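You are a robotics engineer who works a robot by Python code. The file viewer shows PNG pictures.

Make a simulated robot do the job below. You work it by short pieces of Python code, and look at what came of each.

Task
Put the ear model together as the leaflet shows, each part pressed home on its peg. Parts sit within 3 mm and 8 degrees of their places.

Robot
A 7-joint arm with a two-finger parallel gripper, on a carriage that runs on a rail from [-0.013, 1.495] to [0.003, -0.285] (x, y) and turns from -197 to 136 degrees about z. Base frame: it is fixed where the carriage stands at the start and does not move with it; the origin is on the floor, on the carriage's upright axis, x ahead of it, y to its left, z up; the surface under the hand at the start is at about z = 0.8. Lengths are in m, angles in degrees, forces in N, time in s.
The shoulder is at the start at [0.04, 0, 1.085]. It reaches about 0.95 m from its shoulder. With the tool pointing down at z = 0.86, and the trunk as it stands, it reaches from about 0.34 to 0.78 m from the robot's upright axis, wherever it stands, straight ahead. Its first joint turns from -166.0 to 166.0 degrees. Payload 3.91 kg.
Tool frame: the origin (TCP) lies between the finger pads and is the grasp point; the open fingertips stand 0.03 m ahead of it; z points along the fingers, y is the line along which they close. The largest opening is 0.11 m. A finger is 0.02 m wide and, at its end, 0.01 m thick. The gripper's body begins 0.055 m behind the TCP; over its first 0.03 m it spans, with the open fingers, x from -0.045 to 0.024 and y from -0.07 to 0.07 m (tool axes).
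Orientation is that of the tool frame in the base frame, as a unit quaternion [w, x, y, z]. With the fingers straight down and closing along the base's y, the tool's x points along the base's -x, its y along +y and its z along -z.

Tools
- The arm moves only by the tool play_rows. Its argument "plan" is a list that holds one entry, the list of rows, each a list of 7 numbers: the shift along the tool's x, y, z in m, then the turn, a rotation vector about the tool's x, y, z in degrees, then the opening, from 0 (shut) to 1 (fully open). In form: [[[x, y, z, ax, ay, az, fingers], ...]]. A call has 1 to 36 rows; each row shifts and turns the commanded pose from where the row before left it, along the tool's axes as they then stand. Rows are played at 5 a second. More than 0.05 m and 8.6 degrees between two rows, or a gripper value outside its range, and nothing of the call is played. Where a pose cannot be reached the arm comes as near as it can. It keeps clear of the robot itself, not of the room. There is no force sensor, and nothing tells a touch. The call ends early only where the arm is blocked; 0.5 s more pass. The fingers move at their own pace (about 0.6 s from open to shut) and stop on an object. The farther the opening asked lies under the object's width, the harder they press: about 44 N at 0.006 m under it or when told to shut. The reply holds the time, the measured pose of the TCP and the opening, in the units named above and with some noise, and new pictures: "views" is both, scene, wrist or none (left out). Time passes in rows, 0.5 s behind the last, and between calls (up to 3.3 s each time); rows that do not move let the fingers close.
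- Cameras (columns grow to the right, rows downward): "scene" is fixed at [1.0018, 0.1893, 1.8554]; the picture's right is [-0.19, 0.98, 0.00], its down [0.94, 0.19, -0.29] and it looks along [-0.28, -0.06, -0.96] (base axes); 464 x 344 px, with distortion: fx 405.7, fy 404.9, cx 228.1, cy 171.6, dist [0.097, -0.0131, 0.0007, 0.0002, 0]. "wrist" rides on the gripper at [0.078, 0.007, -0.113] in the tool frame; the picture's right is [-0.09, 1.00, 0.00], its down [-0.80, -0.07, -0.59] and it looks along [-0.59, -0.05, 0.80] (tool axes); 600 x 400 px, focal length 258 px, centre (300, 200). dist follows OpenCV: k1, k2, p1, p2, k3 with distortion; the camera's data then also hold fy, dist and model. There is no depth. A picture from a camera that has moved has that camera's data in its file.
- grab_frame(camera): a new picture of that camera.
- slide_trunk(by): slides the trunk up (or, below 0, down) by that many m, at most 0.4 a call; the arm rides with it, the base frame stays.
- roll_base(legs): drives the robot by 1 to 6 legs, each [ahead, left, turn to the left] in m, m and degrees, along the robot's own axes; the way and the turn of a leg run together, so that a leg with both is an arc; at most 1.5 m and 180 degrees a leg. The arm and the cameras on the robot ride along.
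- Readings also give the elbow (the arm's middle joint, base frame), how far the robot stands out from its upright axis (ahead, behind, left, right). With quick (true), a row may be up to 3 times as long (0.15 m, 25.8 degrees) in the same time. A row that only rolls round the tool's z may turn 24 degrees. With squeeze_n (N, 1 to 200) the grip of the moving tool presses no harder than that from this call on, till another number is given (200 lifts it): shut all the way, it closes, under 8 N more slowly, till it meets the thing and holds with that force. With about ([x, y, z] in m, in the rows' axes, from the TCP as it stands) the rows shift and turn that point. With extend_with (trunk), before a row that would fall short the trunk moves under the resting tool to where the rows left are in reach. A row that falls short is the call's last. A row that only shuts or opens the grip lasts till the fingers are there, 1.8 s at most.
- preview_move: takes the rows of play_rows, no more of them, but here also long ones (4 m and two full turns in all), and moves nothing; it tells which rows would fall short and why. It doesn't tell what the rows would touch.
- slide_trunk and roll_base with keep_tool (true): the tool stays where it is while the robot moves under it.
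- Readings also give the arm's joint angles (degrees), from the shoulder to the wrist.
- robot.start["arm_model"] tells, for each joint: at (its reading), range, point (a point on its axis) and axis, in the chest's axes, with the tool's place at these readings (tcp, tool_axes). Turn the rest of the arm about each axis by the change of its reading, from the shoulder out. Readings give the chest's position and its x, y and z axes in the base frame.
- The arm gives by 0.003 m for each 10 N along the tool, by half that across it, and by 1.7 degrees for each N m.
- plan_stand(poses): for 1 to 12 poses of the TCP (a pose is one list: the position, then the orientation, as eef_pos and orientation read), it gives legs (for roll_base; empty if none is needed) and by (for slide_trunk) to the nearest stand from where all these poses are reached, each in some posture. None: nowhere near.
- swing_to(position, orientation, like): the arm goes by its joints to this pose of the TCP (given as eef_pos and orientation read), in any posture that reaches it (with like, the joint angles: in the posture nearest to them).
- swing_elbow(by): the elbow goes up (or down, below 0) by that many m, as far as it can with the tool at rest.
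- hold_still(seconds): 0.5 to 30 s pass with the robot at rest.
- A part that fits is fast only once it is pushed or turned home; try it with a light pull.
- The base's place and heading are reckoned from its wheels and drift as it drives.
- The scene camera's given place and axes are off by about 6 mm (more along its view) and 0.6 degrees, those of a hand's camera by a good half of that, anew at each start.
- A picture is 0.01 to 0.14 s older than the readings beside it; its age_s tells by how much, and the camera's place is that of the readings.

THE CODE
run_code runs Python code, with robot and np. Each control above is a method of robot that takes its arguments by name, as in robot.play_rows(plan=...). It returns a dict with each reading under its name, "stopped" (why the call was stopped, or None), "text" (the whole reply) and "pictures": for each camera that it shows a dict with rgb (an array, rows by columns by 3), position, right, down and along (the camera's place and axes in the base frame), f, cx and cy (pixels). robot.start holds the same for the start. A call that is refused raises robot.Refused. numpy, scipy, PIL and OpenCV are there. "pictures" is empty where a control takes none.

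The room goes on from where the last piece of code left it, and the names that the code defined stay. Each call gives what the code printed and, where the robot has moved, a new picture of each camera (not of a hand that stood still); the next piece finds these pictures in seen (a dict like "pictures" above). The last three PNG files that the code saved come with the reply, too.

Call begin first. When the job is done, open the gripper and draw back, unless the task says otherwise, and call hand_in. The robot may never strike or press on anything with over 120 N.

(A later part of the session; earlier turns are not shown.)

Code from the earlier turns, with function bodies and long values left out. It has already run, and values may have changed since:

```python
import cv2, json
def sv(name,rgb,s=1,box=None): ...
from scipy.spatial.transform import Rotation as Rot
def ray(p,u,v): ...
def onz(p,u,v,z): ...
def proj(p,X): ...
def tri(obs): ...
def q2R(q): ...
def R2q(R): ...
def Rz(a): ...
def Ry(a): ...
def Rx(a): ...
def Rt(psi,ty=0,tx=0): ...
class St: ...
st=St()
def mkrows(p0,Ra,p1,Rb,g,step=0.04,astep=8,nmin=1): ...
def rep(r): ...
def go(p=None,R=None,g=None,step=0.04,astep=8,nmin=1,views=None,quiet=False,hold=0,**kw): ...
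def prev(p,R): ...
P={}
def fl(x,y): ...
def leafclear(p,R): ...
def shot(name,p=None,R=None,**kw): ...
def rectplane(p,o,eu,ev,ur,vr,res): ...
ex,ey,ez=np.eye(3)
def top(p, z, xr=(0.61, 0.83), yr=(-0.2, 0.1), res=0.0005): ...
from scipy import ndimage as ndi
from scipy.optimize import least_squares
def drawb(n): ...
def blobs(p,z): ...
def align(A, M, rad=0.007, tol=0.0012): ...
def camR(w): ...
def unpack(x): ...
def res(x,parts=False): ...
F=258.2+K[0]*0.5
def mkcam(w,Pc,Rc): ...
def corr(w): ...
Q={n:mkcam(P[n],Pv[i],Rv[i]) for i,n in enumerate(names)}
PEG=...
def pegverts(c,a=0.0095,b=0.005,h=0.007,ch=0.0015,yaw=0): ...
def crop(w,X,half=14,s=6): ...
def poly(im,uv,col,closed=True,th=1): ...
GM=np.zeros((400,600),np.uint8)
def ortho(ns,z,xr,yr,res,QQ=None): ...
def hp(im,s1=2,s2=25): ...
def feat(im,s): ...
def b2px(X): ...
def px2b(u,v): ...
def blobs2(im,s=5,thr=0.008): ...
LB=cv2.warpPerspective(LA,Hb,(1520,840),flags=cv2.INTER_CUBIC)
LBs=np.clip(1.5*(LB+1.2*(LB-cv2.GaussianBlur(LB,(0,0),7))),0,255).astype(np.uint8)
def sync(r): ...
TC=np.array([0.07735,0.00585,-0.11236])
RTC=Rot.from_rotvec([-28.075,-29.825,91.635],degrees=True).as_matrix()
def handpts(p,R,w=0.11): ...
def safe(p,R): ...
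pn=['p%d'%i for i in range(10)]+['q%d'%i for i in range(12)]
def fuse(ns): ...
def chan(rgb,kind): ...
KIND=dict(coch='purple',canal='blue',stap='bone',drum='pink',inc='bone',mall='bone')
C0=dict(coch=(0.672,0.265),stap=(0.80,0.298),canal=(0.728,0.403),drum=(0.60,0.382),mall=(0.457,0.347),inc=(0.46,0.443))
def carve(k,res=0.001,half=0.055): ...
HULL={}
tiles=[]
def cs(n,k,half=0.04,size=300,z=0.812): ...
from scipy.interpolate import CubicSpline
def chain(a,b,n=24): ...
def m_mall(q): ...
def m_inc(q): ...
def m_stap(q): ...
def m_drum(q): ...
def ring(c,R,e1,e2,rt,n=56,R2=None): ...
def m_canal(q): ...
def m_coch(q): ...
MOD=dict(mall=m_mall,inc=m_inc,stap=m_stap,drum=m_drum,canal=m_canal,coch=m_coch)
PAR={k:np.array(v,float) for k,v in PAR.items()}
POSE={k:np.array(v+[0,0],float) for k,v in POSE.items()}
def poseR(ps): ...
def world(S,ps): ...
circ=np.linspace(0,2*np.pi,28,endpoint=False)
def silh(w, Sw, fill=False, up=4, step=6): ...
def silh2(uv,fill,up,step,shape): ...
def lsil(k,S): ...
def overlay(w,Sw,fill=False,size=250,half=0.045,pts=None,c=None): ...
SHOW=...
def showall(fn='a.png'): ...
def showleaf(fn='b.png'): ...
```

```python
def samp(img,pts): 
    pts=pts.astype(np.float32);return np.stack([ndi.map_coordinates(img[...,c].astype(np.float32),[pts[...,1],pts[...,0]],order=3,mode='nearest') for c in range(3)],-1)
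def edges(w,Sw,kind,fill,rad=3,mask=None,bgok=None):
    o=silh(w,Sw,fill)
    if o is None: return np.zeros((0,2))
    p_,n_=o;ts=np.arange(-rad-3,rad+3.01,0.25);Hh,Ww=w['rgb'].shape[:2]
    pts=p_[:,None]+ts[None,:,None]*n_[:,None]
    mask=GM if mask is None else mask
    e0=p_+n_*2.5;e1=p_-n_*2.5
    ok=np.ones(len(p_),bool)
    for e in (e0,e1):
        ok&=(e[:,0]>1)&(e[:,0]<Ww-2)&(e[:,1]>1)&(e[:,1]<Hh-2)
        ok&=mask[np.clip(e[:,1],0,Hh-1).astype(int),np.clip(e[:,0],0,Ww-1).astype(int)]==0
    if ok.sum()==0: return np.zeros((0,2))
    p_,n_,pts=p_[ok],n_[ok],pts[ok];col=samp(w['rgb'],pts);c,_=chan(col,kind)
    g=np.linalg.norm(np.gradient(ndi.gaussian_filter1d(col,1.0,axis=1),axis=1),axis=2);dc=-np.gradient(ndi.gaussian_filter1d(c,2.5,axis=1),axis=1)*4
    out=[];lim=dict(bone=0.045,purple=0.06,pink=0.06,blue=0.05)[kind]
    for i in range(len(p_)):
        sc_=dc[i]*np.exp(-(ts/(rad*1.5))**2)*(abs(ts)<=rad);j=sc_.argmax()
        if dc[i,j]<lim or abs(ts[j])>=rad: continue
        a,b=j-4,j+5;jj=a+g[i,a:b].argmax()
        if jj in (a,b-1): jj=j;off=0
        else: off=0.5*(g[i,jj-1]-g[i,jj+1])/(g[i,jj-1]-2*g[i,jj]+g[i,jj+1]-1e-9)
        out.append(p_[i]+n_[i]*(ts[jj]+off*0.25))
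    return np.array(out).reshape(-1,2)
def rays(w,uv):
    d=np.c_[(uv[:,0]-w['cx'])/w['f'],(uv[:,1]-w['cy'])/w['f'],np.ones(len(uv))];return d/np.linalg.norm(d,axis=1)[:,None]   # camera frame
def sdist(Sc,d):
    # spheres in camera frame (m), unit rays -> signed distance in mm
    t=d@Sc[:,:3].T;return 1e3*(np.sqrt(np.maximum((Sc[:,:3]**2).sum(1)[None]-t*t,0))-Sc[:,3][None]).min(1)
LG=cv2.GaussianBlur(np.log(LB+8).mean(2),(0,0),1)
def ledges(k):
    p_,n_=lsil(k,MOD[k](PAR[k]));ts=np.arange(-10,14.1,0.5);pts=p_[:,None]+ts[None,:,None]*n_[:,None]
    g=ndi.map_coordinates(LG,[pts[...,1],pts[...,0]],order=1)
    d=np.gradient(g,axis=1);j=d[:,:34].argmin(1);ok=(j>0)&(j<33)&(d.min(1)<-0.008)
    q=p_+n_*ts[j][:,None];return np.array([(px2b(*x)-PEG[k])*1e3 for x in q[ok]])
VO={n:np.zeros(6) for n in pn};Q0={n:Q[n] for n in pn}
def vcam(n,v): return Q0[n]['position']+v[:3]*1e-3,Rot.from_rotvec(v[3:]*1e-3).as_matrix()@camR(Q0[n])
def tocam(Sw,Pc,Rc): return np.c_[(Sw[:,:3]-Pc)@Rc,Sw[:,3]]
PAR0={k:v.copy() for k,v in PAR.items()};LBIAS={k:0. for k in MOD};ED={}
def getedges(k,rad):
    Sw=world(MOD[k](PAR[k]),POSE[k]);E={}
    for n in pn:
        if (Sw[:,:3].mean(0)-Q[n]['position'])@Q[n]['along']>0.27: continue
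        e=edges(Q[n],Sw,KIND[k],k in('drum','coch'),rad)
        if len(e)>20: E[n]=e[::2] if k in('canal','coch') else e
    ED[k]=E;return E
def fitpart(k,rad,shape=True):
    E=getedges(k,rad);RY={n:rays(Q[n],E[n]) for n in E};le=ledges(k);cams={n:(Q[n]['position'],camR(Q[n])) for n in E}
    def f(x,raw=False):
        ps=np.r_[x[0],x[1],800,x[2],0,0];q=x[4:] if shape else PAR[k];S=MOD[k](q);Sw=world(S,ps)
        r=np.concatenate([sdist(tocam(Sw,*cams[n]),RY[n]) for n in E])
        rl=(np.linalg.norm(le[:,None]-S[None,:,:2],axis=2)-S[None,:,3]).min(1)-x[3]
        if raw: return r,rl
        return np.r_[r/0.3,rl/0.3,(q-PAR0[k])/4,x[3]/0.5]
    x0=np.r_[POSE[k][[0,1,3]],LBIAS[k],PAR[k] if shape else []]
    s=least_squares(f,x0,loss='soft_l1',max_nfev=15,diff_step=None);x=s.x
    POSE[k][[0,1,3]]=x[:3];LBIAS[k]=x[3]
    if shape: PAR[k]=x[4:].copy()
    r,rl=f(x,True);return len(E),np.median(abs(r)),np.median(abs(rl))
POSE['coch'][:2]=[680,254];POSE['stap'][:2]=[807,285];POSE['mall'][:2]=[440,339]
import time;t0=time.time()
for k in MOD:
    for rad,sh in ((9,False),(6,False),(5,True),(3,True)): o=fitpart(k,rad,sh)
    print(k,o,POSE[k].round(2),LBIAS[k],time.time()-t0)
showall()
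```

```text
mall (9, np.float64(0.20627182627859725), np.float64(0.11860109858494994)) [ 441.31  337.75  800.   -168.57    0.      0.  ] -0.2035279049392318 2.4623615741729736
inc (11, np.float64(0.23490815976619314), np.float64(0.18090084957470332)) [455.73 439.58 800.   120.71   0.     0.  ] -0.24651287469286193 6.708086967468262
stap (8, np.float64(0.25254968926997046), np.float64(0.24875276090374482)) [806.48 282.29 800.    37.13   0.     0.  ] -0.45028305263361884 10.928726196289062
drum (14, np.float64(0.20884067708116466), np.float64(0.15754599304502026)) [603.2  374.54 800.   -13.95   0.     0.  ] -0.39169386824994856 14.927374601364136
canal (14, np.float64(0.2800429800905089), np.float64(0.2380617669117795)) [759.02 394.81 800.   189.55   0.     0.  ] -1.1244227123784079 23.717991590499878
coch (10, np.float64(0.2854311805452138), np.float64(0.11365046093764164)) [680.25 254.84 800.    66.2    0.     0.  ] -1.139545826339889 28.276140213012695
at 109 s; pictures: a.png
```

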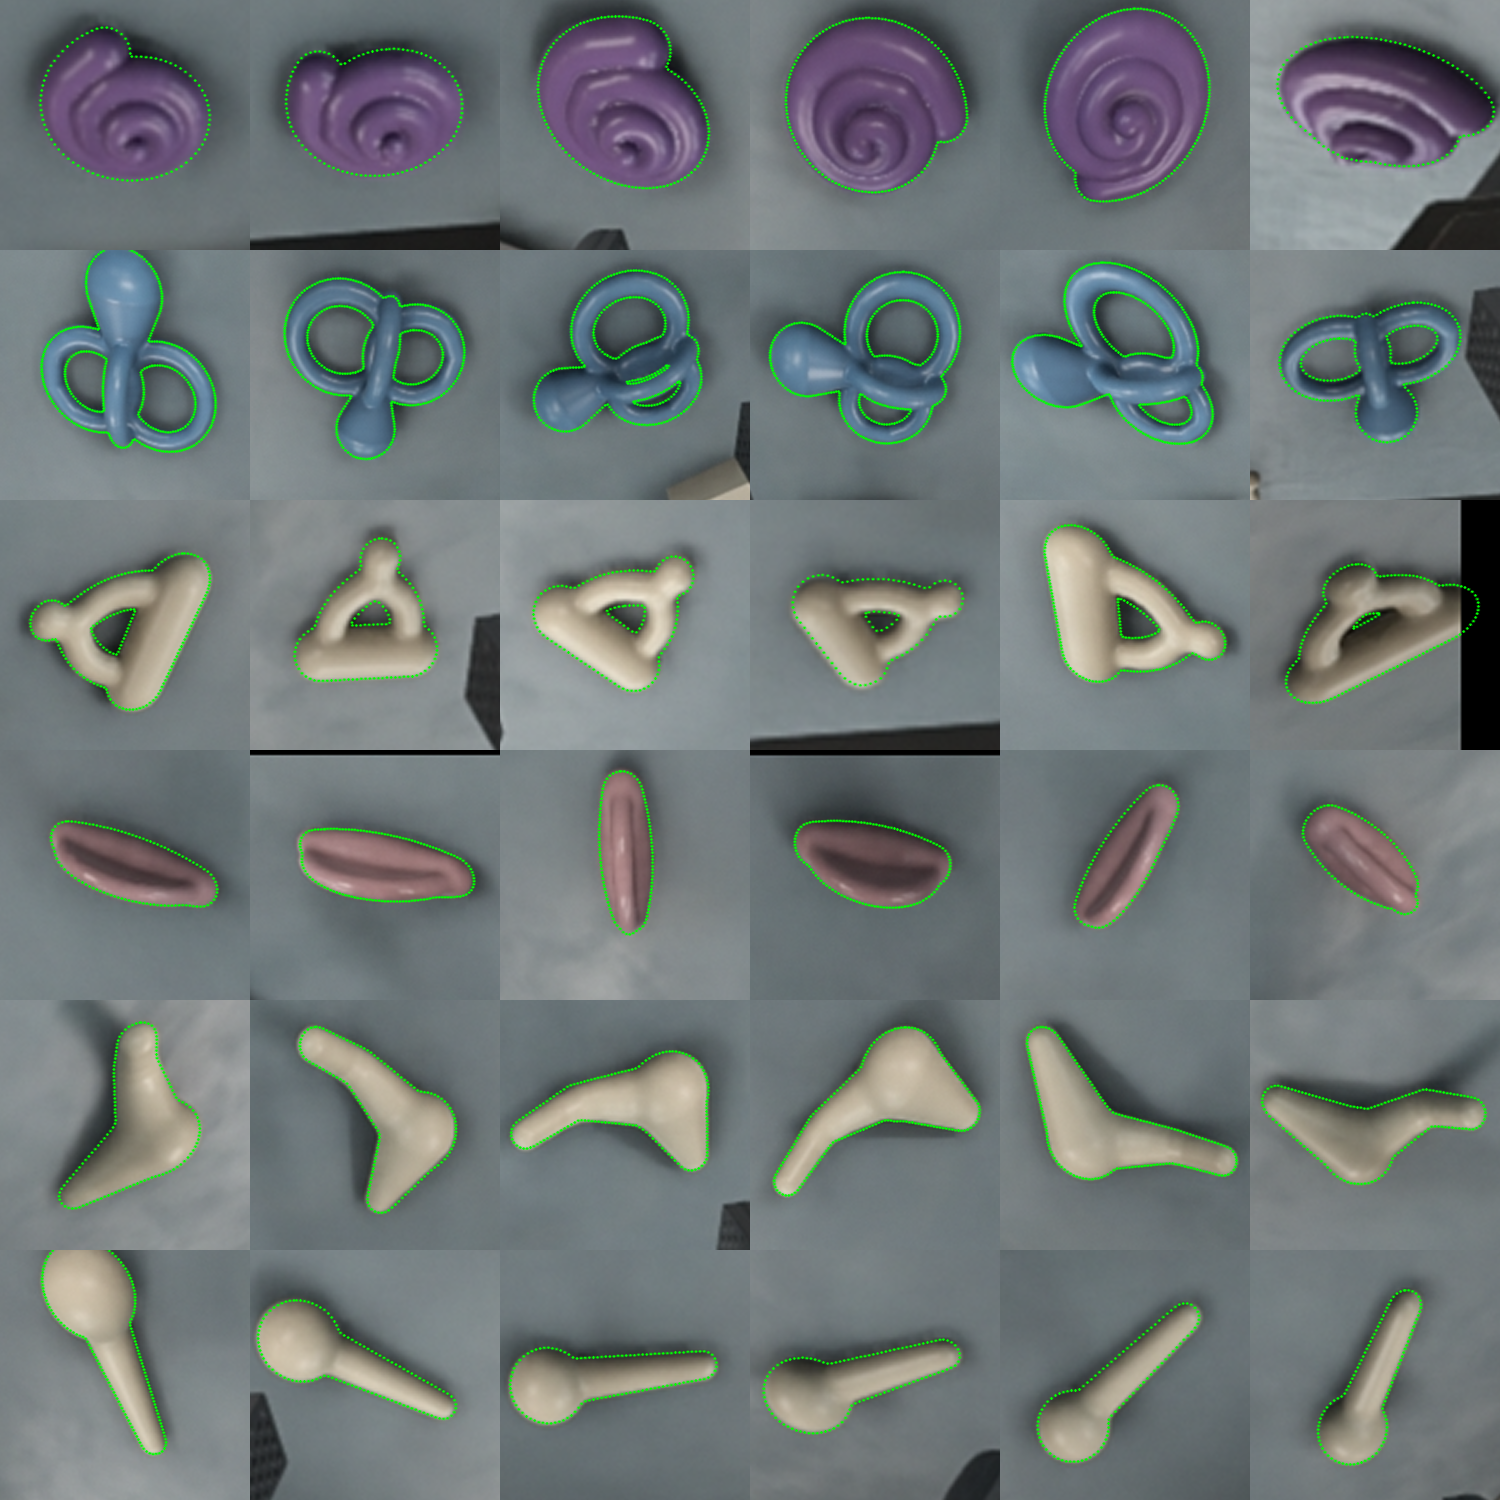

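```python
def fitviews():
    for n in pn:
        dat=[(world(MOD[k](PAR[k]),POSE[k]),rays(Q[n],ED[k][n])) for k in MOD if n in ED[k]]
        if not dat: continue
        def f(v):
            Pc,Rc=vcam(n,v);return np.r_[np.concatenate([sdist(tocam(S,Pc,Rc),d) for S,d in dat])/0.6,v[:3]/0.25,v[3:]/0.6]
        VO[n]=least_squares(f,VO[n],loss='soft_l1').x;Q[n]=mkcam(P[n],*vcam(n,VO[n]))
for it in range(3):
    fitviews()
    for k in MOD:
        o=fitpart(k,2.5)
        if it==2: print(k,np.round(o,2),POSE[k].round(2),round(LBIAS[k],2),'\n   ',PAR[k].round(1))
print(np.array(list(VO.values())).std(0),np.array(list(VO.values())).mean(0))
showleaf()
```

```text
mall [9.   0.12 0.14] [ 441.36  337.79  800.   -168.66    0.      0.  ] -0.17 
    [ -0.   -0.    7.3  12.    6.3   7.5 -48.9   9.7   3.2   4.4]
inc [11.    0.14  0.17] [455.7  439.66 800.   120.69   0.     0.  ] -0.21 
    [  0.1  -0.2   7.1  12.3  11.8  11.8 -24.4   3.5   4.9   9.6 -27.5  -0.9   3.5   5.3 -44.9  -3.7  15.5   4.4]
stap [8.   0.18 0.25] [806.49 282.35 800.    37.17   0.     0.  ] -0.44 
    [ 0.2  0.  14.6  5.2  8.8  5.2 12.6 11.3  6.9 28.4  4.4  5.1 35.4  4.2  5.7]
drum [14.    0.12  0.15] [603.15 374.63 800.   -13.93   0.     0.  ] -0.4 
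    [  0.4   0.  -12.2  19.7   4.4   8.6   6.2  19.7  19.1   6.1   3.1   0. ]
canal [14.    0.19  0.26] [759.03 394.8  800.   189.61   0.     0.  ] -1.12 
    [ -0.5   0.3   6.5  14.4  16.5  -5.    7.    8.2  42.2   4.7   3.4  19.7   4.7  32.  -25.    3.4  17.6   4.7  40.4 -13.1   9.  -12.1  16.4   3.8  12.4]
coch [10.    0.13  0.12] [680.07 254.82 800.    66.49   0.     0.  ] -1.15 
    [38.4 24.2 23.3 22.1 20.3 18.7 17.5 16.7 15.7 10.8  1.8  1.9  5.3  7.3 10.9 18.1 23.9  7.9  7.6  6.2  0.8]
[0.2483 0.208  0.2294 0.1753 0.4105 0.377 ] [ 0.0006  0.0109 -0.0816 -0.019   0.0124 -0.0503]
at 109 s; pictures: b.png
```

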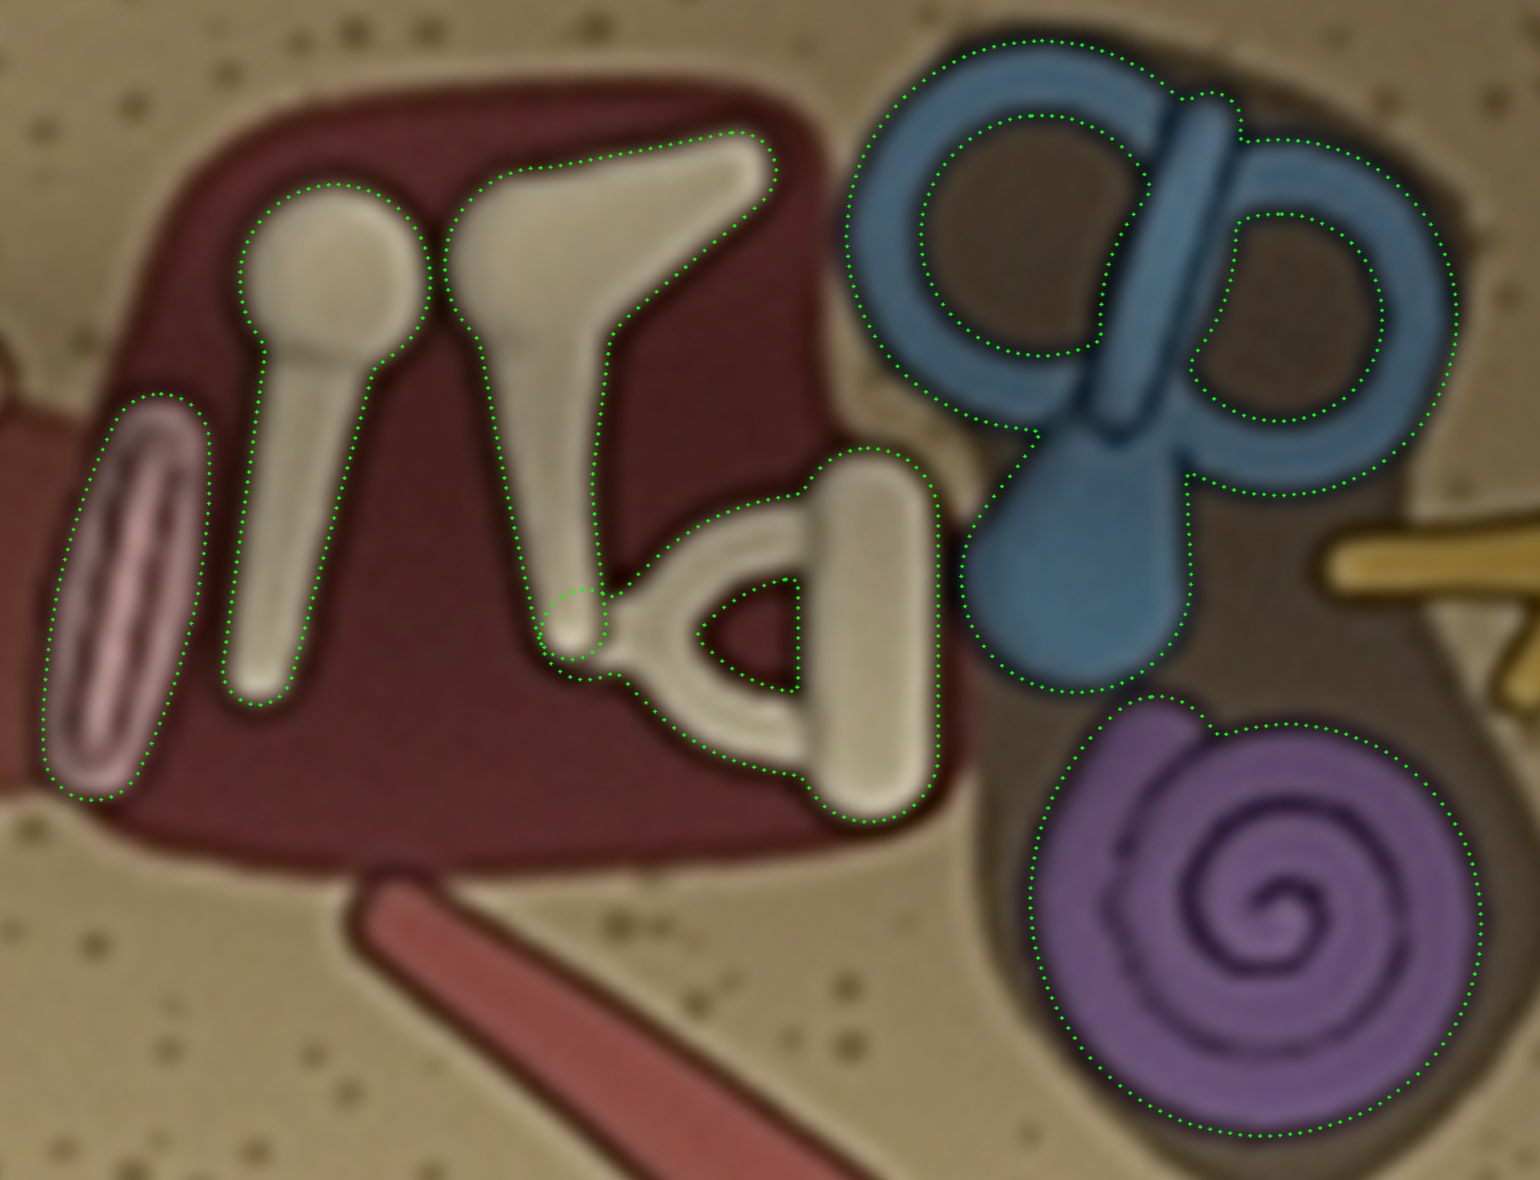

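```python
go([0.66,0.36,0.93],Rt(-90))
FG={}
for g in (1.0,0.55,0.25,0.0):
    r=go(g=g,hold=4,views='wrist');FG[g]=(r['pictures']['wrist']['rgb'],r['gripper_width'])
def toolcam(rgb): return mkcam(dict(rgb=rgb),TC,RTC)
tiles=[]
for g,(rgb,wd) in FG.items():
    w=toolcam(rgb);s=4;im=cv2.resize(np.clip(rgb.astype(float)*1.6,0,255).astype(np.uint8),None,fx=s,fy=s,interpolation=cv2.INTER_CUBIC)
    for sg in (-1,1):
        for z in (0.03,0.0):
            uv=proj(w,np.array([[.01,sg*wd/2,z],[-.01,sg*wd/2,z],[-.01,sg*(wd/2+.01),z],[.01,sg*(wd/2+.01),z]]));poly(im,(uv+0.5)*s-0.5,(0,255,0))
    tiles.append(im[130*s:225*s,130*s:480*s])
sv('a.png',np.vstack(tiles))
r=go(g=1.0,hold=3)
```

```text
t 111.9 pos [0.6599 0.3615 0.9306] err mm [-0.1  1.5  0.6] rot err [0.16 0.32 0.16] w 0.1101 J [-24.3, 58.3, -37.2, 77.6, 38.0, 57.1, 69.1] stop None
t 113.0 pos [0.6596 0.3613 0.931 ] err mm [-0.4  1.3  1. ] rot err [0.08 0.24 0.08] w 0.1101 J [-24.3, 58.2, -37.3, 77.7, 38.0, 56.9, 69.1] stop None
t 114.6 pos [0.6596 0.3613 0.931 ] err mm [-0.4  1.3  1. ] rot err [0.08 0.24 0.08] w 0.0609 J [-24.3, 58.2, -37.3, 77.7, 38.0, 56.9, 69.1] stop None
t 116.0 pos [0.6596 0.3613 0.931 ] err mm [-0.4  1.3  1. ] rot err [0.08 0.24 0.08] w 0.0279 J [-24.3, 58.2, -37.3, 77.7, 38.0, 56.9, 69.1] stop None
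t 117.4 pos [0.6596 0.3613 0.931 ] err mm [-0.4  1.3  1. ] rot err [0.08 0.24 0.08] w 0.0001 J [-24.3, 58.2, -37.3, 77.7, 38.0, 56.9, 69.1] stop None
t 119.0 pos [0.6596 0.3613 0.931 ] err mm [-0.4  1.3  1. ] rot err [0.08 0.24 0.08] w 0.1101 J [-24.3, 58.2, -37.3, 77.7, 38.0, 56.9, 69.1] stop None
at 119 s; pictures: scene, wrist, a.png
```

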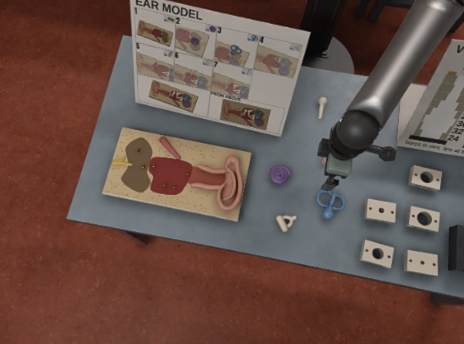

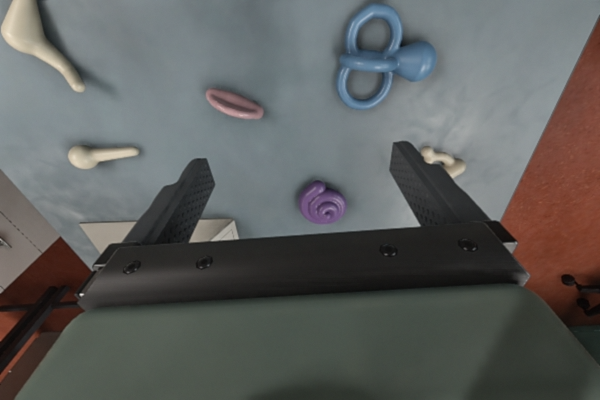

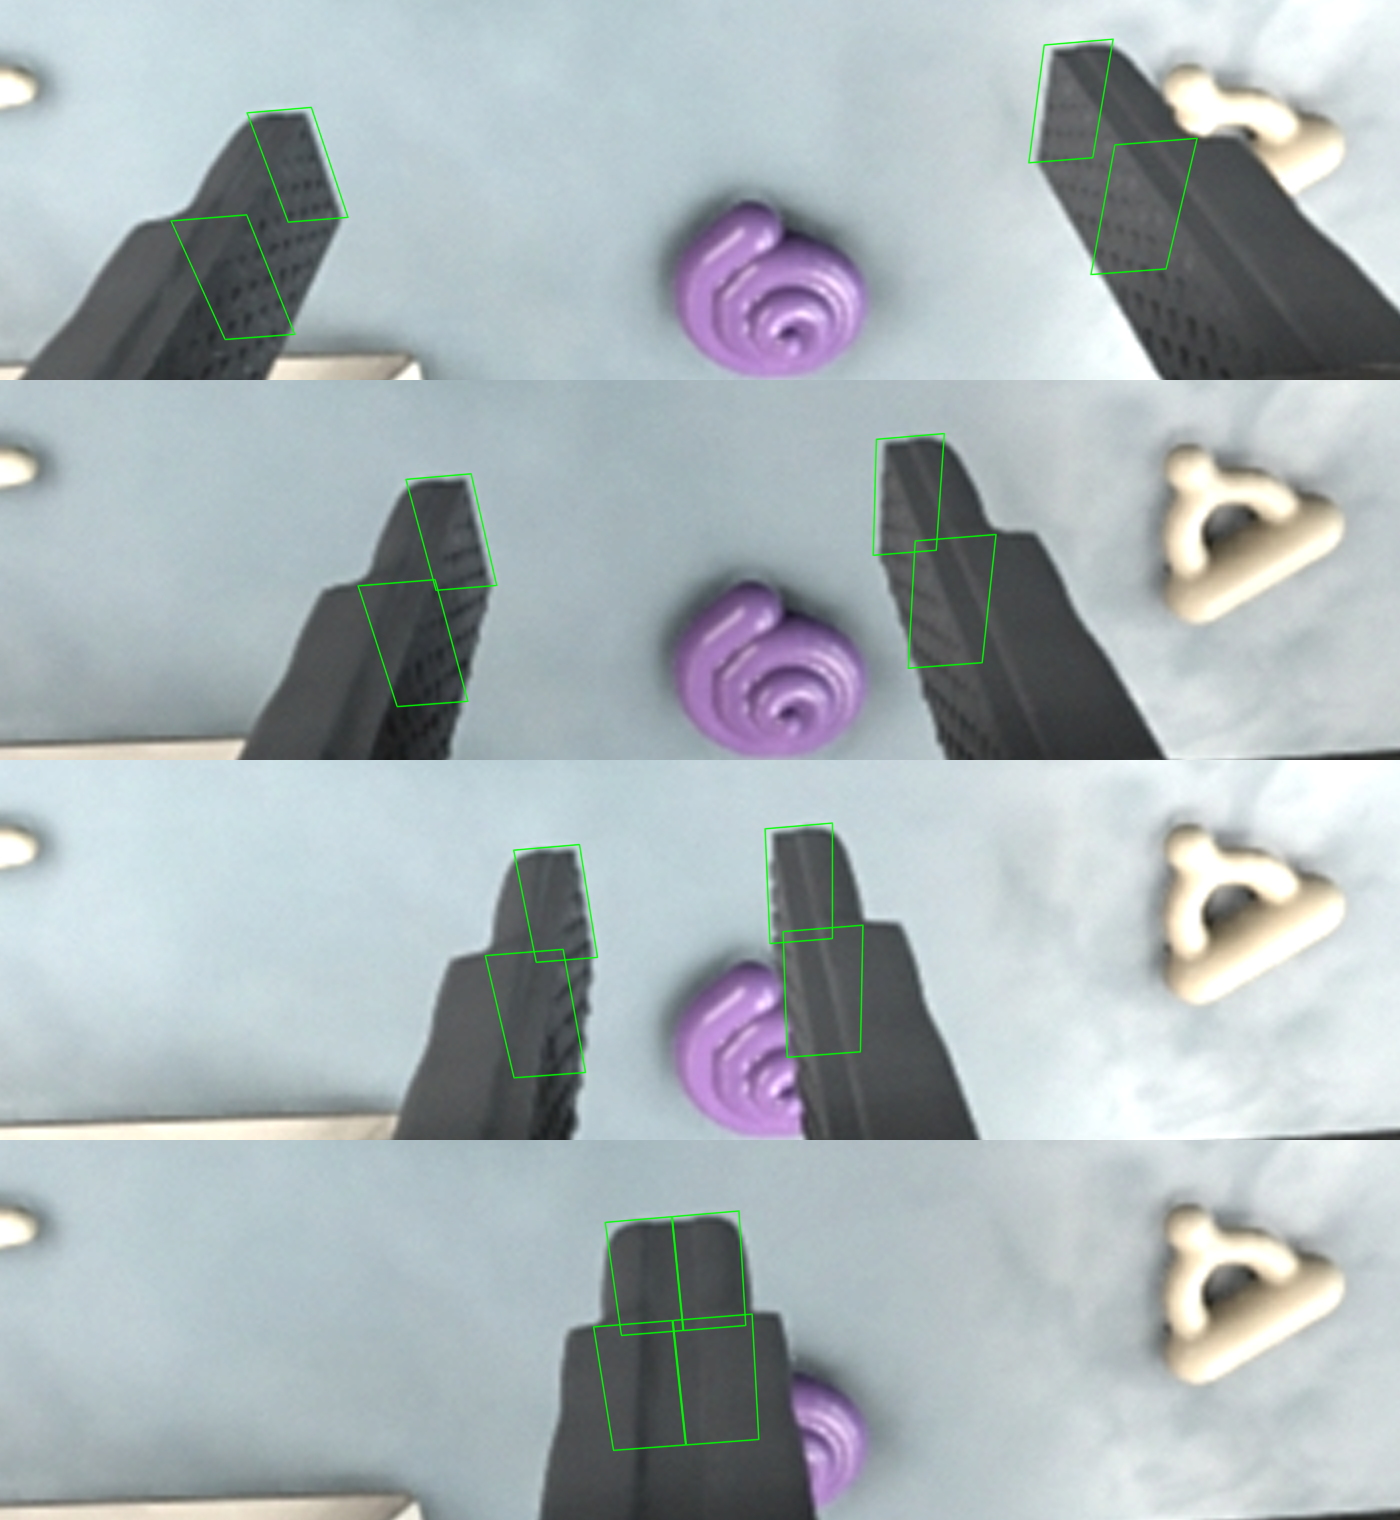

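```python
ORDER=['coch','canal','stap','drum','inc','mall']
def pxs(u,v,r,z): return np.r_[px2b(u,v)*1e3,z,r]
FIX=np.vstack([chain(pxs(1290,383,4,4),pxs(1400,378,5,4)),chain(pxs(1400,378,5,4),pxs(1462,365,8,5)),chain(pxs(1372,442,3.5,4),pxs(1410,395,4,4)),chain(pxs(808,560,6,4),pxs(1022,720,10,6)),
  chain(pxs(592,290,6,8),pxs(400,293,7,10)),chain(pxs(572,508,6,8),pxs(400,478,7,10))])
def obstacles(k):
    S=[FIX]
    for j in ORDER:
        o=np.r_[PEG[j]*1e3,0,0]
        if ORDER.index(j)<ORDER.index(k): S.append(MOD[j](PAR[j])+o)
        elif j!=k: S.append(np.array([[x,y,z,0.5] for x in np.linspace(-4.3,4.3,7) for y in(-2,0,2) for z in (1,3,5,6.3)])+o)
    return np.vstack(S)-np.r_[PEG[k]*1e3,0,0]
def gframe(gam,t,ztip,tilt):
    # grasp frame in part frame: y closes along gam; lowest fingertip corner at ztip; tip centre at t along the pad
    R=Rt(gam-90,tilt);tv=np.array([-np.sin(np.radians(gam)),np.cos(np.radians(gam)),0])
    tip=tv*t+[0,0,ztip+10*abs(np.sin(np.radians(tilt)))];return tip,R
def grasp(k,gam,t,ztip,tilt=0,rel=1.5,OBS=None):
    S=MOD[k](PAR[k]);tip,R=gframe(gam,t,ztip,tilt);L=(S[:,:3]-tip)@R;r=S[:,3]
    dx=np.maximum(abs(L[:,0])-10,0);dz=np.maximum(L[:,2],0);dq=np.hypot(dx,dz);ok=dq<r;h=np.sqrt(np.maximum(r*r-dq*dq,0))
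    out={}
    for s in (1,-1):
        re=np.where(ok,s*L[:,1]+h,-1e9);i=re.argmax();near=re>re[i]-0.35
        out[s]=(re[i],np.clip(L[near,0],-10,10).min(),np.clip(L[near,0],-10,10).max(),np.degrees(np.arcsin(dq[i]/r[i])),S[i,2])
    W=out[1][0]+out[-1][0];yc=(out[1][0]-out[-1][0])/2;tip=tip+R[:,1]*yc
    gap=max(out[1][1]-out[-1][2],out[-1][1]-out[1][2],0)
    O=obstacles(k) if OBS is None else OBS;Lo=(O[:,:3]-tip)@R;cl=1e9
    for (ya,yb,za,zb) in ((W/2-1,W/2+rel+10,-30,0),(W/2-1,W/2+rel+17,-85,-30)):
        d=np.sqrt(np.maximum(abs(Lo[:,0])-10,0)**2+np.maximum.reduce([ya-abs(Lo[:,1]),abs(Lo[:,1])-yb,0*Lo[:,1]])**2+np.maximum.reduce([za-Lo[:,2],Lo[:,2]-zb,0*Lo[:,2]])**2)-O[:,3];cl=min(cl,d.min())
    return dict(W=W,tip=tip,R=R,cone=np.degrees(np.arctan2(gap,W)),edge=(out[1][3],out[-1][3]),cont=[out[1][1:3],out[-1][1:3]],clear=cl)
def pg(k,*a,**kw):
    g=grasp(k,*a,**kw);print(k,a,'W %.1f cone %.1f clear %.1f'%(g['W'],g['cone'],g['clear']),'edge',np.round(g['edge']),'cont',np.round(g['cont'],1).tolist(),'tip',g['tip'].round(1));return g
for gam in (70,90,110,130): pg('coch',gam,0,2)
for gam in (68,73,78):
    for t in (-1,-2.5,-4): pg('canal',gam,t,3.5)
for tilt in (0,15,-15):
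  for gam in (0,10,15,20,25,30):
    for t in (0,3,6): pg('stap',gam,t,1.5,tilt)
pg('drum',77.8,0,1.5)
for gam in (45,52,60,68,75):
    for t in (-3,0,3): pg('inc',gam,t,1.5)
for gam in (163,169,175):
    for t in (-3,0,3): pg('mall',gam,t,1.2)
```

```text
) W 45.0 cone 12.5 clear -0.5 edge [0. 0.] cont [[-5.0, -5.0], [5.0, 5.0]] tip [0.2 0.1 1.5]
stap (20, 3, 1.5, 0) W 45.0 cone 12.5 clear 2.2 edge [0. 0.] cont [[-8.0, -8.0], [2.0, 2.0]] tip [-0.8  2.9  1.5]
stap (20, 6, 1.5, 0) W 45.0 cone 11.3 clear 4.9 edge [7. 0.] cont [[-10.0, -10.0], [-1.0, -1.0]] tip [-1.9  5.7  1.5]
stap (25, 0, 1.5, 0) W 44.1 cone 15.6 clear -2.2 edge [0. 0.] cont [[-6.2, -6.2], [6.1, 6.1]] tip [0.2 0.1 1.5]
stap (25, 3, 1.5, 0) W 44.1 cone 15.6 clear 0.3 edge [0. 0.] cont [[-9.2, -9.2], [3.1, 3.1]] tip [-1.1  2.8  1.5]
stap (25, 6, 1.5, 0) W 43.8 cone 0.0 clear 2.7 edge [15.  0.] cont [[-10.0, 5.9], [0.1, 0.1]] tip [-2.5  5.5  1.5]
stap (30, 0, 1.5, 0) W 43.8 cone 0.0 clear -3.2 edge [5. 0.] cont [[7.1, 10.0], [7.2, 7.2]] tip [0.6 0.3 1.5]
stap (30, 3, 1.5, 0) W 43.9 cone 1.3 clear -1.1 edge [0. 0.] cont [[5.2, 10.0], [4.2, 4.2]] tip [-0.9  2.9  1.5]
stap (30, 6, 1.5, 0) W 43.9 cone 1.3 clear 1.0 edge [0. 0.] cont [[2.2, 8.8], [1.2, 1.2]] tip [-2.4  5.5  1.5]
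stap (0, 0, 1.5, 15) W 46.8 cone 0.0 clear -4.7 edge [0. 0.] cont [[0.3, 0.3], [0.3, 0.3]] tip [0.2 0.  4.1]
stap (0, 3, 1.5, 15) W 46.8 cone 0.0 clear -3.5 edge [0. 0.] cont [[-2.6, -2.6], [-2.6, -2.6]] tip [0.2 3.  4.1]
stap (0, 6, 1.5, 15) W 46.8 cone 0.0 clear -1.3 edge [0. 0.] cont [[-5.5, -5.5], [-5.5, -5.5]] tip [0.2 6.  4.1]
stap (10, 0, 1.5, 15) W 46.4 cone 6.0 clear -2.0 edge [0. 0.] cont [[-2.2, -2.2], [2.7, 2.7]] tip [0.2 0.  4.1]
stap (10, 3, 1.5, 15) W 46.4 cone 6.0 clear 0.7 edge [0. 0.] cont [[-5.1, -5.1], [-0.2, -0.2]] tip [-0.3  3.   4.1]
stap (10, 6, 1.5, 15) W 46.4 cone 6.0 clear 3.3 edge [0. 0.] cont [[-8.0, -8.0], [-3.1, -3.1]] tip [-0.8  5.9  4.1]
stap (15, 0, 1.5, 15) W 45.8 cone 9.1 clear 0.5 edge [0. 0.] cont [[-3.4, -3.4], [3.9, 3.9]] tip [0.2 0.1 4.1]
stap (15, 3, 1.5, 15) W 45.8 cone 9.1 clear 3.2 edge [0. 0.] cont [[-6.3, -6.3], [1.0, 1.0]] tip [-0.6  2.9  4.1]
stap (15, 6, 1.5, 15) W 45.8 cone 9.1 clear 6.0 edge [0. 0.] cont [[-9.2, -9.2], [-1.9, -1.9]] tip [-1.4  5.8  4.1]
stap (20, 0, 1.5, 15) W 45.0 cone 12.1 clear -1.3 edge [0. 2.] cont [[-4.6, -4.6], [5.1, 5.1]] tip [0.2 0.1 4.1]
stap (20, 3, 1.5, 15) W 45.0 cone 12.1 clear 1.2 edge [0. 0.] cont [[-7.5, -7.5], [2.2, 2.2]] tip [-0.8  2.9  4.1]
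stap (20, 6, 1.5, 15) W 45.0 cone 11.6 clear 3.8 edge [2. 0.] cont [[-10.0, -10.0], [-0.7, -0.7]] tip [-1.9  5.7  4.1]
stap (25, 0, 1.5, 15) W 44.0 cone 15.1 clear -2.8 edge [0. 4.] cont [[-5.7, -5.7], [6.2, 6.2]] tip [0.2 0.1 4.1]
stap (25, 3, 1.5, 15) W 44.1 cone 15.1 clear -0.6 edge [0. 0.] cont [[-8.6, -8.6], [3.3, 3.3]] tip [-1.1  2.8  4.1]
stap (25, 6, 1.5, 15) W 43.9 cone 13.3 clear 1.8 edge [10.  0.] cont [[-10.0, -10.0], [0.4, 0.4]] tip [-2.4  5.5  4.1]
stap (30, 0, 1.5, 15) W 43.3 cone 0.0 clear -3.6 edge [24.  5.] cont [[5.9, 10.0], [7.3, 7.3]] tip [0.4 0.2 4.1]
stap (30, 3, 1.5, 15) W 43.6 cone 0.0 clear -1.8 edge [15.  0.] cont [[4.1, 9.4], [4.4, 4.4]] tip [-1.   2.9  4.1]
stap (30, 6, 1.5, 15) W 43.8 cone 0.0 clear 0.2 edge [9. 0.] cont [[1.2, 7.5], [1.5, 1.5]] tip [-2.5  5.5  4.1]
stap (0, 0, 1.5, -15) W 46.8 cone 0.0 clear -1.9 edge [0. 0.] cont [[-0.2, -0.2], [-0.2, -0.2]] tip [0.2 0.  4.1]
stap (0, 3, 1.5, -15) W 46.8 cone 0.0 clear -1.1 edge [0. 0.] cont [[-3.1, -3.1], [-3.1, -3.1]] tip [0.2 3.  4.1]
stap (0, 6, 1.5, -15) W 46.8 cone 0.0 clear 0.2 edge [3. 3.] cont [[-6.0, -6.0], [-6.0, -6.0]] tip [0.2 6.  4.1]
stap (10, 0, 1.5, -15) W 46.4 cone 6.0 clear -0.1 edge [0. 0.] cont [[-2.7, -2.7], [2.2, 2.2]] tip [0.2 0.  4.1]
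stap (10, 3, 1.5, -15) W 46.3 cone 6.0 clear 2.1 edge [3. 0.] cont [[-5.6, -5.6], [-0.7, -0.7]] tip [-0.3  3.   4.1]
stap (10, 6, 1.5, -15) W 46.3 cone 6.0 clear 4.6 edge [8. 0.] cont [[-8.5, -8.5], [-3.6, -3.6]] tip [-0.9  5.9  4.1]
stap (15, 0, 1.5, -15) W 45.8 cone 9.1 clear 2.0 edge [0. 0.] cont [[-3.9, -3.9], [3.4, 3.4]] tip [0.2 0.1 4.1]
stap (15, 3, 1.5, -15) W 45.8 cone 9.1 clear 4.5 edge [5. 0.] cont [[-6.8, -6.8], [0.5, 0.5]] tip [-0.6  2.9  4.1]
stap (15, 6, 1.5, -15) W 45.7 cone 9.1 clear 7.3 edge [10.  0.] cont [[-9.7, -9.7], [-2.4, -2.4]] tip [-1.4  5.8  4.1]
stap (20, 0, 1.5, -15) W 45.0 cone 12.1 clear -0.1 edge [2. 0.] cont [[-5.1, -5.1], [4.5, 4.5]] tip [0.2 0.1 4.1]
stap (20, 3, 1.5, -15) W 45.0 cone 12.1 clear 2.6 edge [7. 0.] cont [[-8.0, -8.0], [1.6, 1.6]] tip [-0.9  2.9  4.1]
stap (20, 6, 1.5, -15) W 44.8 cone 11.0 clear 5.2 edge [13.  0.] cont [[-10.0, -10.0], [-1.3, -1.3]] tip [-2.   5.7  4.1]
stap (25, 0, 1.5, -15) W 44.0 cone 15.1 clear -1.8 edge [4. 0.] cont [[-6.3, -6.3], [5.6, 5.6]] tip [0.2 0.1 4.1]
stap (25, 3, 1.5, -15) W 44.0 cone 15.2 clear 0.6 edge [9. 0.] cont [[-9.2, -9.2], [2.7, 2.7]] tip [-1.1  2.8  4.1]
stap (25, 6, 1.5, -15) W 43.5 cone 0.0 clear 3.0 edge [20.  0.] cont [[-10.0, 7.7], [-0.2, -0.2]] tip [-2.6  5.4  4.1]
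stap (30, 0, 1.5, -15) W 43.8 cone 1.5 clear -2.9 edge [0. 0.] cont [[7.9, 10.0], [6.7, 6.7]] tip [0.6 0.3 4.1]
stap (30, 3, 1.5, -15) W 43.9 cone 1.5 clear -0.8 edge [0. 0.] cont [[5.0, 10.0], [3.8, 3.8]] tip [-0.9  2.9  4.1]
stap (30, 6, 1.5, -15) W 43.9 cone 1.5 clear 1.3 edge [0. 0.] cont [[2.1, 8.4], [0.9, 0.9]] tip [-2.4  5.5  4.1]
drum (77.8, 0, 1.5) W 17.3 cone 0.0 clear 7.6 edge [0. 0.] cont [[-7.0, 6.1], [-7.0, 6.1]] tip [0.  0.1 1.5]
inc (45, -3, 1.5) W 29.9 cone 13.5 clear 7.5 edge [ 0. 32.] cont [[2.8, 2.8], [10.0, 10.0]] tip [ 0.2 -4.1  1.5]
inc (45, 0, 1.5) W 32.2 cone 17.5 clear 4.5 edge [ 0. 36.] cont [[-0.2, -0.2], [10.0, 10.0]] tip [-2.8 -2.8  1.5]
inc (45, 3, 1.5) W 34.5 cone 20.9 clear 1.5 edge [ 0. 41.] cont [[-3.2, -3.2], [10.0, 10.0]] tip [-5.7 -1.5  1.5]
inc (52, -3, 1.5) W 27.6 cone 14.5 clear 5.1 edge [ 0. 33.] cont [[2.9, 2.9], [10.0, 10.0]] tip [ 1.3 -3.1  1.5]
inc (52, 0, 1.5) W 29.4 cone 19.0 clear 2.1 edge [ 0. 28.] cont [[-0.1, -0.1], [10.0, 10.0]] tip [-1.6 -2.   1.5]
inc (52, 3, 1.5) W 31.2 cone 22.9 clear -0.5 edge [ 0. 35.] cont [[-3.1, -3.1], [10.0, 10.0]] tip [-4.5 -0.8  1.5]
inc (60, -3, 1.5) W 29.3 cone 23.7 clear 2.2 edge [ 0. 19.] cont [[2.9, 2.9], [-10.0, -10.0]] tip [ 1.3 -3.7  1.5]
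inc (60, 0, 1.5) W 28.3 cone 19.3 clear -0.5 edge [ 0. 23.] cont [[-0.1, -0.1], [-10.0, -10.0]] tip [-1.  -1.7  1.5]
inc (60, 3, 1.5) W 28.1 cone 25.0 clear -0.5 edge [ 0. 26.] cont [[-3.1, -3.1], [10.0, 10.0]] tip [-3.6 -0.2  1.5]
inc (68, -3, 1.5) W 32.3 cone 21.8 clear -0.5 edge [ 0. 27.] cont [[2.9, 2.9], [-10.0, -10.0]] tip [ 1.3 -4.8  1.5]
inc (68, 0, 1.5) W 30.7 cone 17.9 clear -0.5 edge [ 0. 32.] cont [[-0.1, -0.1], [-10.0, -10.0]] tip [-1.2 -3.   1.5]
inc (68, 3, 1.5) W 29.2 cone 13.3 clear -0.5 edge [ 0. 26.] cont [[-3.1, -3.1], [-10.0, -10.0]] tip [-3.7 -1.1  1.5]
inc (75, -3, 1.5) W 35.4 cone 20.0 clear -0.5 edge [ 0. 30.] cont [[2.9, 2.9], [-10.0, -10.0]] tip [ 1.4 -6.2  1.5]
inc (75, 0, 1.5) W 33.4 cone 16.5 clear -0.5 edge [ 0. 39.] cont [[-0.1, -0.1], [-10.0, -10.0]] tip [-1.2 -4.4  1.5]
inc (75, 3, 1.5) W 31.3 cone 12.4 clear -0.5 edge [ 0. 34.] cont [[-3.1, -3.1], [-10.0, -10.0]] tip [-3.8 -2.6  1.5]
mall (163, -3, 1.2) W 65.9 cone 4.4 clear -8.2 edge [0. 0.] cont [[8.0, 8.0], [3.0, 3.0]] tip [-19.2   9.    1.2]
mall (163, 0, 1.2) W 65.9 cone 4.4 clear -5.6 edge [0. 0.] cont [[5.0, 5.0], [0.0, 0.0]] tip [-20.1   6.1   1.2]
mall (163, 3, 1.2) W 65.9 cone 4.4 clear -2.6 edge [0. 0.] cont [[2.0, 2.0], [-3.0, -3.0]] tip [-21.    3.3   1.2]
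mall (169, -3, 1.2) W 66.2 cone 0.2 clear -2.9 edge [0. 0.] cont [[2.8, 2.8], [3.0, 3.0]] tip [-20.2   7.    1.2]
mall (169, 0, 1.2) W 66.2 cone 0.2 clear 0.0 edge [0. 0.] cont [[-0.2, -0.2], [0.0, 0.0]] tip [-20.8   4.    1.2]
mall (169, 3, 1.2) W 66.2 cone 0.2 clear 0.6 edge [0. 0.] cont [[-3.2, -3.2], [-3.0, -3.0]] tip [-21.3   1.1   1.2]
mall (175, -3, 1.2) W 65.9 cone 4.7 clear 2.7 edge [0. 0.] cont [[-2.4, -2.4], [3.0, 3.0]] tip [-20.7   4.8   1.2]
mall (175, 0, 1.2) W 65.9 cone 4.7 clear 4.9 edge [0. 0.] cont [[-5.4, -5.4], [0.0, 0.0]] tip [-20.9   1.8   1.2]
mall (175, 3, 1.2) W 65.9 cone 4.7 clear 2.2 edge [0. 0.] cont [[-8.4, -8.4], [-3.0, -3.0]] tip [-21.2  -1.2   1.2]
at 119 s; pictures: none, as the robot has not moved
```

```python
for gam in (80,100,120): pg('coch',gam,0,2)
for gam in (68,73,78):
    for t in (-1,-2.5,-4): pg('canal',gam,t,3.5)
for gam in (53,54,55,56): pg('inc',gam,-3,1.5)
def tex(n,z,xr,yr):
    w=Q[n];im=top(w,z,xr,yr,0.0007).astype(np.float32);w2=dict(w);w2['rgb']=(1-GM)*255;m=top(w2,z,xr,yr,0.0007)>250
    r_,g_,b_=[im[...,i]+1 for i in range(3)];m&=(abs(b_/g_-1.04)<0.06)&(r_/g_<1.0)&(r_/g_>0.8);m=ndi.binary_erosion(m,iterations=12)
    g=np.log(g_);return cv2.GaussianBlur(g,(0,0),1.2)-cv2.GaussianBlur(g,(0,0),4),m
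for xr,yr in (((0.62,0.85),(0.2,0.46)),((0.38,0.6),(0.28,0.54))):
    out=[]
    for z in np.arange(0.796,0.8041,0.001):
        T=[tex(n,z,xr,yr) for n in pn];A=np.array([np.clip(t/ (t[m].std()+1e-6 if m.sum()>50 else 1),-2,2)*m for t,m in T]);Mk=np.array([m for t,m in T]).sum(0)
        out.append(((A.sum(0)**2-(A**2).sum(0)).sum()/(Mk*(Mk-1.)).sum()))
    print(np.round(out,4))
```

```text
coch (80, 0, 2) W 57.0 cone 0.0 clear 14.9 edge [0. 0.] cont [[-4.7, 1.4], [-1.1, 3.7]] tip [0.5 2.7 2. ]
coch (100, 0, 2) W 55.9 cone 0.0 clear 8.9 edge [0. 0.] cont [[-4.6, 1.4], [-1.1, 3.7]] tip [-0.5  2.7  2. ]
coch (120, 0, 2) W 54.8 cone 0.0 clear 1.2 edge [0. 0.] cont [[-4.5, 1.3], [-1.1, 3.6]] tip [-1.4  2.4  2. ]
canal (68, -1, 3.5) W 28.8 cone 0.0 clear 1.0 edge [0. 0.] cont [[1.6, 1.6], [1.6, 1.6]] tip [ 1.  -0.3  3.5]
canal (68, -2.5, 3.5) W 28.8 cone 0.0 clear 2.5 edge [0. 0.] cont [[3.1, 3.1], [3.1, 3.1]] tip [ 2.4 -0.8  3.5]
canal (68, -4, 3.5) W 41.4 cone 19.5 clear 2.6 edge [74.  0.] cont [[-10.0, -10.0], [4.6, 4.6]] tip [6.1 4.4 3.5]
canal (73, -1, 3.5) W 28.8 cone 0.0 clear 1.0 edge [0. 0.] cont [[1.6, 1.6], [1.6, 1.6]] tip [ 1.  -0.1  3.5]
canal (73, -2.5, 3.5) W 28.8 cone 0.0 clear 2.5 edge [0. 0.] cont [[3.1, 3.1], [3.1, 3.1]] tip [ 2.4 -0.6  3.5]
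canal (73, -4, 3.5) W 28.8 cone 0.0 clear 3.7 edge [0. 0.] cont [[4.6, 4.6], [4.6, 4.6]] tip [ 3.9 -1.   3.5]
canal (78, -1, 3.5) W 28.8 cone 0.0 clear -0.5 edge [0. 0.] cont [[1.6, 1.6], [0.2, 1.6]] tip [1.  0.  3.5]
canal (78, -2.5, 3.5) W 28.8 cone 0.0 clear 0.6 edge [0. 0.] cont [[3.1, 3.1], [1.7, 3.1]] tip [ 2.5 -0.3  3.5]
canal (78, -4, 3.5) W 28.8 cone 0.0 clear 2.1 edge [0. 0.] cont [[4.6, 4.6], [3.2, 4.6]] tip [ 4.  -0.6  3.5]
inc (53, -3, 1.5) W 27.3 cone 0.0 clear 4.8 edge [ 0. 35.] cont [[2.9, 2.9], [-10.0, 10.0]] tip [ 1.5 -3.   1.5]
inc (54, -3, 1.5) W 27.5 cone 24.4 clear 4.4 edge [ 0. 17.] cont [[2.9, 2.9], [-10.0, -9.6]] tip [ 1.5 -3.   1.5]
inc (55, -3, 1.5) W 27.8 cone 24.8 clear 4.1 edge [ 0. 15.] cont [[2.9, 2.9], [-10.0, -10.0]] tip [ 1.5 -3.1  1.5]
inc (56, -3, 1.5) W 28.1 cone 24.6 clear 3.7 edge [ 0. 14.] cont [[2.9, 2.9], [-10.0, -10.0]] tip [ 1.4 -3.2  1.5]
[0.1598 0.1761 0.1917 0.2059 0.2167 0.2195 0.2164 0.2064 0.1911]
[0.1455 0.1631 0.184  0.2076 0.2251 0.2257 0.2118 0.1916 0.1715]
at 119 s; pictures: none, as the robot has not moved
```

```python
ZT=0.8008
SM={k:MOD[k](PAR[k])-[0,0,0.8,0] for k in MOD}
for k in POSE: POSE[k][2]=800.8
FILL={k:k in('drum','coch') for k in MOD}
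def T4(R,p): T=np.eye(4);T[:3,:3]=R;T[:3,3]=p;return T
def inv(T): return np.linalg.inv(T)
TP={k:T4(poseR(POSE[k]),POSE[k][:3]*1e-3) for k in POSE}
TTC=T4(RTC,TC)
def wsph(k,T): return np.c_[SM[k][:,:3]*1e-3@T[:3,:3].T+T[:3,3],SM[k][:,3]*1e-3]
def camT(w): return T4(camR(w),w['position'])
def fmask(wd):
    m=np.zeros((400,600),np.uint8);w=toolcam(None)
    cv2.fillPoly(m,[np.array([[0,400],[0,300],[70,290],[100,240],[495,217],[540,280],[600,330],[600,400]])],1)
    for s in (-1,1):
        for (ya,yb,za,zb) in ((0.0005,0.0105,0,0.0302),(0.0005,0.018,-0.06,0.001)):
            V_=np.array([[x,s*(wd/2+y),z] for x in(-.0102,.0102) for y in(ya,yb) for z in(za,zb)])
            cv2.fillConvexPoly(m,cv2.convexHull(np.round(proj(w,V_)).astype(np.int32)),1)
    return m
def fitT(w,k,T,sig,rads=(5,3,2),mask=None,pivot=None,verbose=True):
    # sig: prior sigmas (mm x3, deg x3) in the axes of w's frame
    T0=T.copy();x=np.zeros(6);sig=np.array(sig,float);pv=T0[:3,3] if pivot is None else pivot
    def mk(x):
        dR=Rot.from_rotvec(x[3:],degrees=True).as_matrix();return T4(dR@T0[:3,:3],dR@(T0[:3,3]-pv)+pv+x[:3]*1e-3)
    Pc,Rc=w['position'],camR(w)
    for rad in rads:
        e=edges(w,wsph(k,mk(x)),KIND[k],FILL[k],rad,mask);d=rays(w,e)
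        f=lambda y:np.r_[sdist(tocam(wsph(k,mk(y*sig)),Pc,Rc),d)/0.3,y]
        s=least_squares(lambda y:np.r_[(lambda r:np.sign(r)*np.sqrt(2*np.log1p(r*r/2)))(f(y)[:-6]),y],x/sig);x=s.x*sig
    r=f(s.x)[:-6]*0.3;sd=np.sqrt(np.diag(np.linalg.inv(s.jac.T@s.jac)))*sig
    if verbose: print(k,'n',len(e),'med %.2f'%np.median(abs(r)),'shift',x.round(2),'sd',sd.round(2))
    return mk(x),e
def now(name=None,hold=2,**kw):
    r=go(views='wrist',hold=hold,**kw);w=dict(r['pictures']['wrist']);w['tcp']=np.array(r['eef_pos']);w['R']=q2R(r['orientation']);w['cmd']=(st.p.copy(),st.R.copy());w['wd']=r['gripper_width']
    if name: P[name]=w
    return w
def cmdcam(w):
    # camera in the frame of the commands; lean taken from the camera's own data
    p,R=w['cmd'];Ra=R@RTC;rv=Rot.from_matrix(camR(corr(w))@Ra.T).as_rotvec()*[0.8,0.8,0]
    dR=Rot.from_rotvec(rv).as_matrix();return mkcam(w,p+dR@R@TC,dR@Ra)
def yawof(T): return np.degrees(np.arctan2(T[1,0],T[0,0]))
def desc(T): return 'xyz %s yaw %.2f lean %s'%((T[:3,3]*1e3).round(2),yawof(T),np.degrees([-T[1,2],T[0,2]]).round(2))
def graspT(k,gam,t,ztip,tilt=0,flip=False):
    g=grasp(k,gam,t,ztip+0.8,tilt);R=g['R'];tip=g['tip']-[0,0,0.8]
    if flip: R=R@Rz(180)
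    return T4(R,(tip-30*R[:,2])*1e-3),g['W']*1e-3
def goT(T,dz=0,**kw): return go(T[:3,3]+[0,0,dz],T[:3,:3],**kw)
def lookpart(k,name,sig=(3,3,0.3,0.05,0.05,5),fn='a.png',rads=(5,3,2)):
    w=now(name);c=cmdcam(w);T,e=fitT(c,k,TP[k],sig,rads,mask=fmask(w['wd']));print(desc(T))
    sv(fn,overlay(c,wsph(k,T),FILL[k],600,0.055,e));return T,c
GR={}
GR['coch']=graspT('coch',95,0,2.0);k='coch';G,Wd=GR[k]
Tg=TP[k]@G;print(desc(Tg),Wd,safe(Tg[:3,3],Tg[:3,:3]))
go([0.68,0.32,0.93],Rt(0));go([0.68,0.27,0.92],Tg[:3,:3],g=(Wd+0.022)/0.11)
goT(Tg,0.04)
TP[k],c=lookpart(k,'coch_h')
```

```text
xyz [677.47 255.69 832.8 ] yaw -108.51 lean [-0.  0.] 0.0561521341230325 (np.float64(0.029), np.float64(0.803))
t 121.9 pos [0.6801 0.32   0.9301] err mm [0.1 0.  0.1] rot err [0.11 0.11 0.34] w 0.1101 J [-10.0, 56.3, -19.6, 72.3, 20.2, 54.8, -13.5] stop None
t 124.1 pos [0.6801 0.2699 0.9202] err mm [ 0.1 -0.1  0.2] rot err [ 0.12  0.23 -0.04] w 0.0781 J [4.0, 56.4, -2.6, 70.9, 2.8, 53.1, -78.9] stop None
t 124.9 pos [0.6775 0.2584 0.8724] err mm [ 0.   2.7 -0.4] rot err [ 0.12  0.23 -0.13] w 0.0781 J [4.8, 60.8, -3.3, 70.6, 3.8, 49.0, -80.5] stop None
t 125.5 pos [0.6777 0.258  0.8723] err mm [ 0.2  2.3 -0.5] rot err [ 0.09  0.07 -0.13] w 0.0781 J [4.8, 60.8, -3.3, 70.6, 3.8, 48.9, -80.5] stop None
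coch n 146 med 0.14 shift [ 0.15 -1.4   0.29  0.    0.    0.61] sd [0.05 0.07 0.16 0.05 0.05 0.37]
xyz [680.22 253.42 801.09] yaw 67.10 lean [0. 0.]
at 126 s; pictures: scene, wrist, a.png
```

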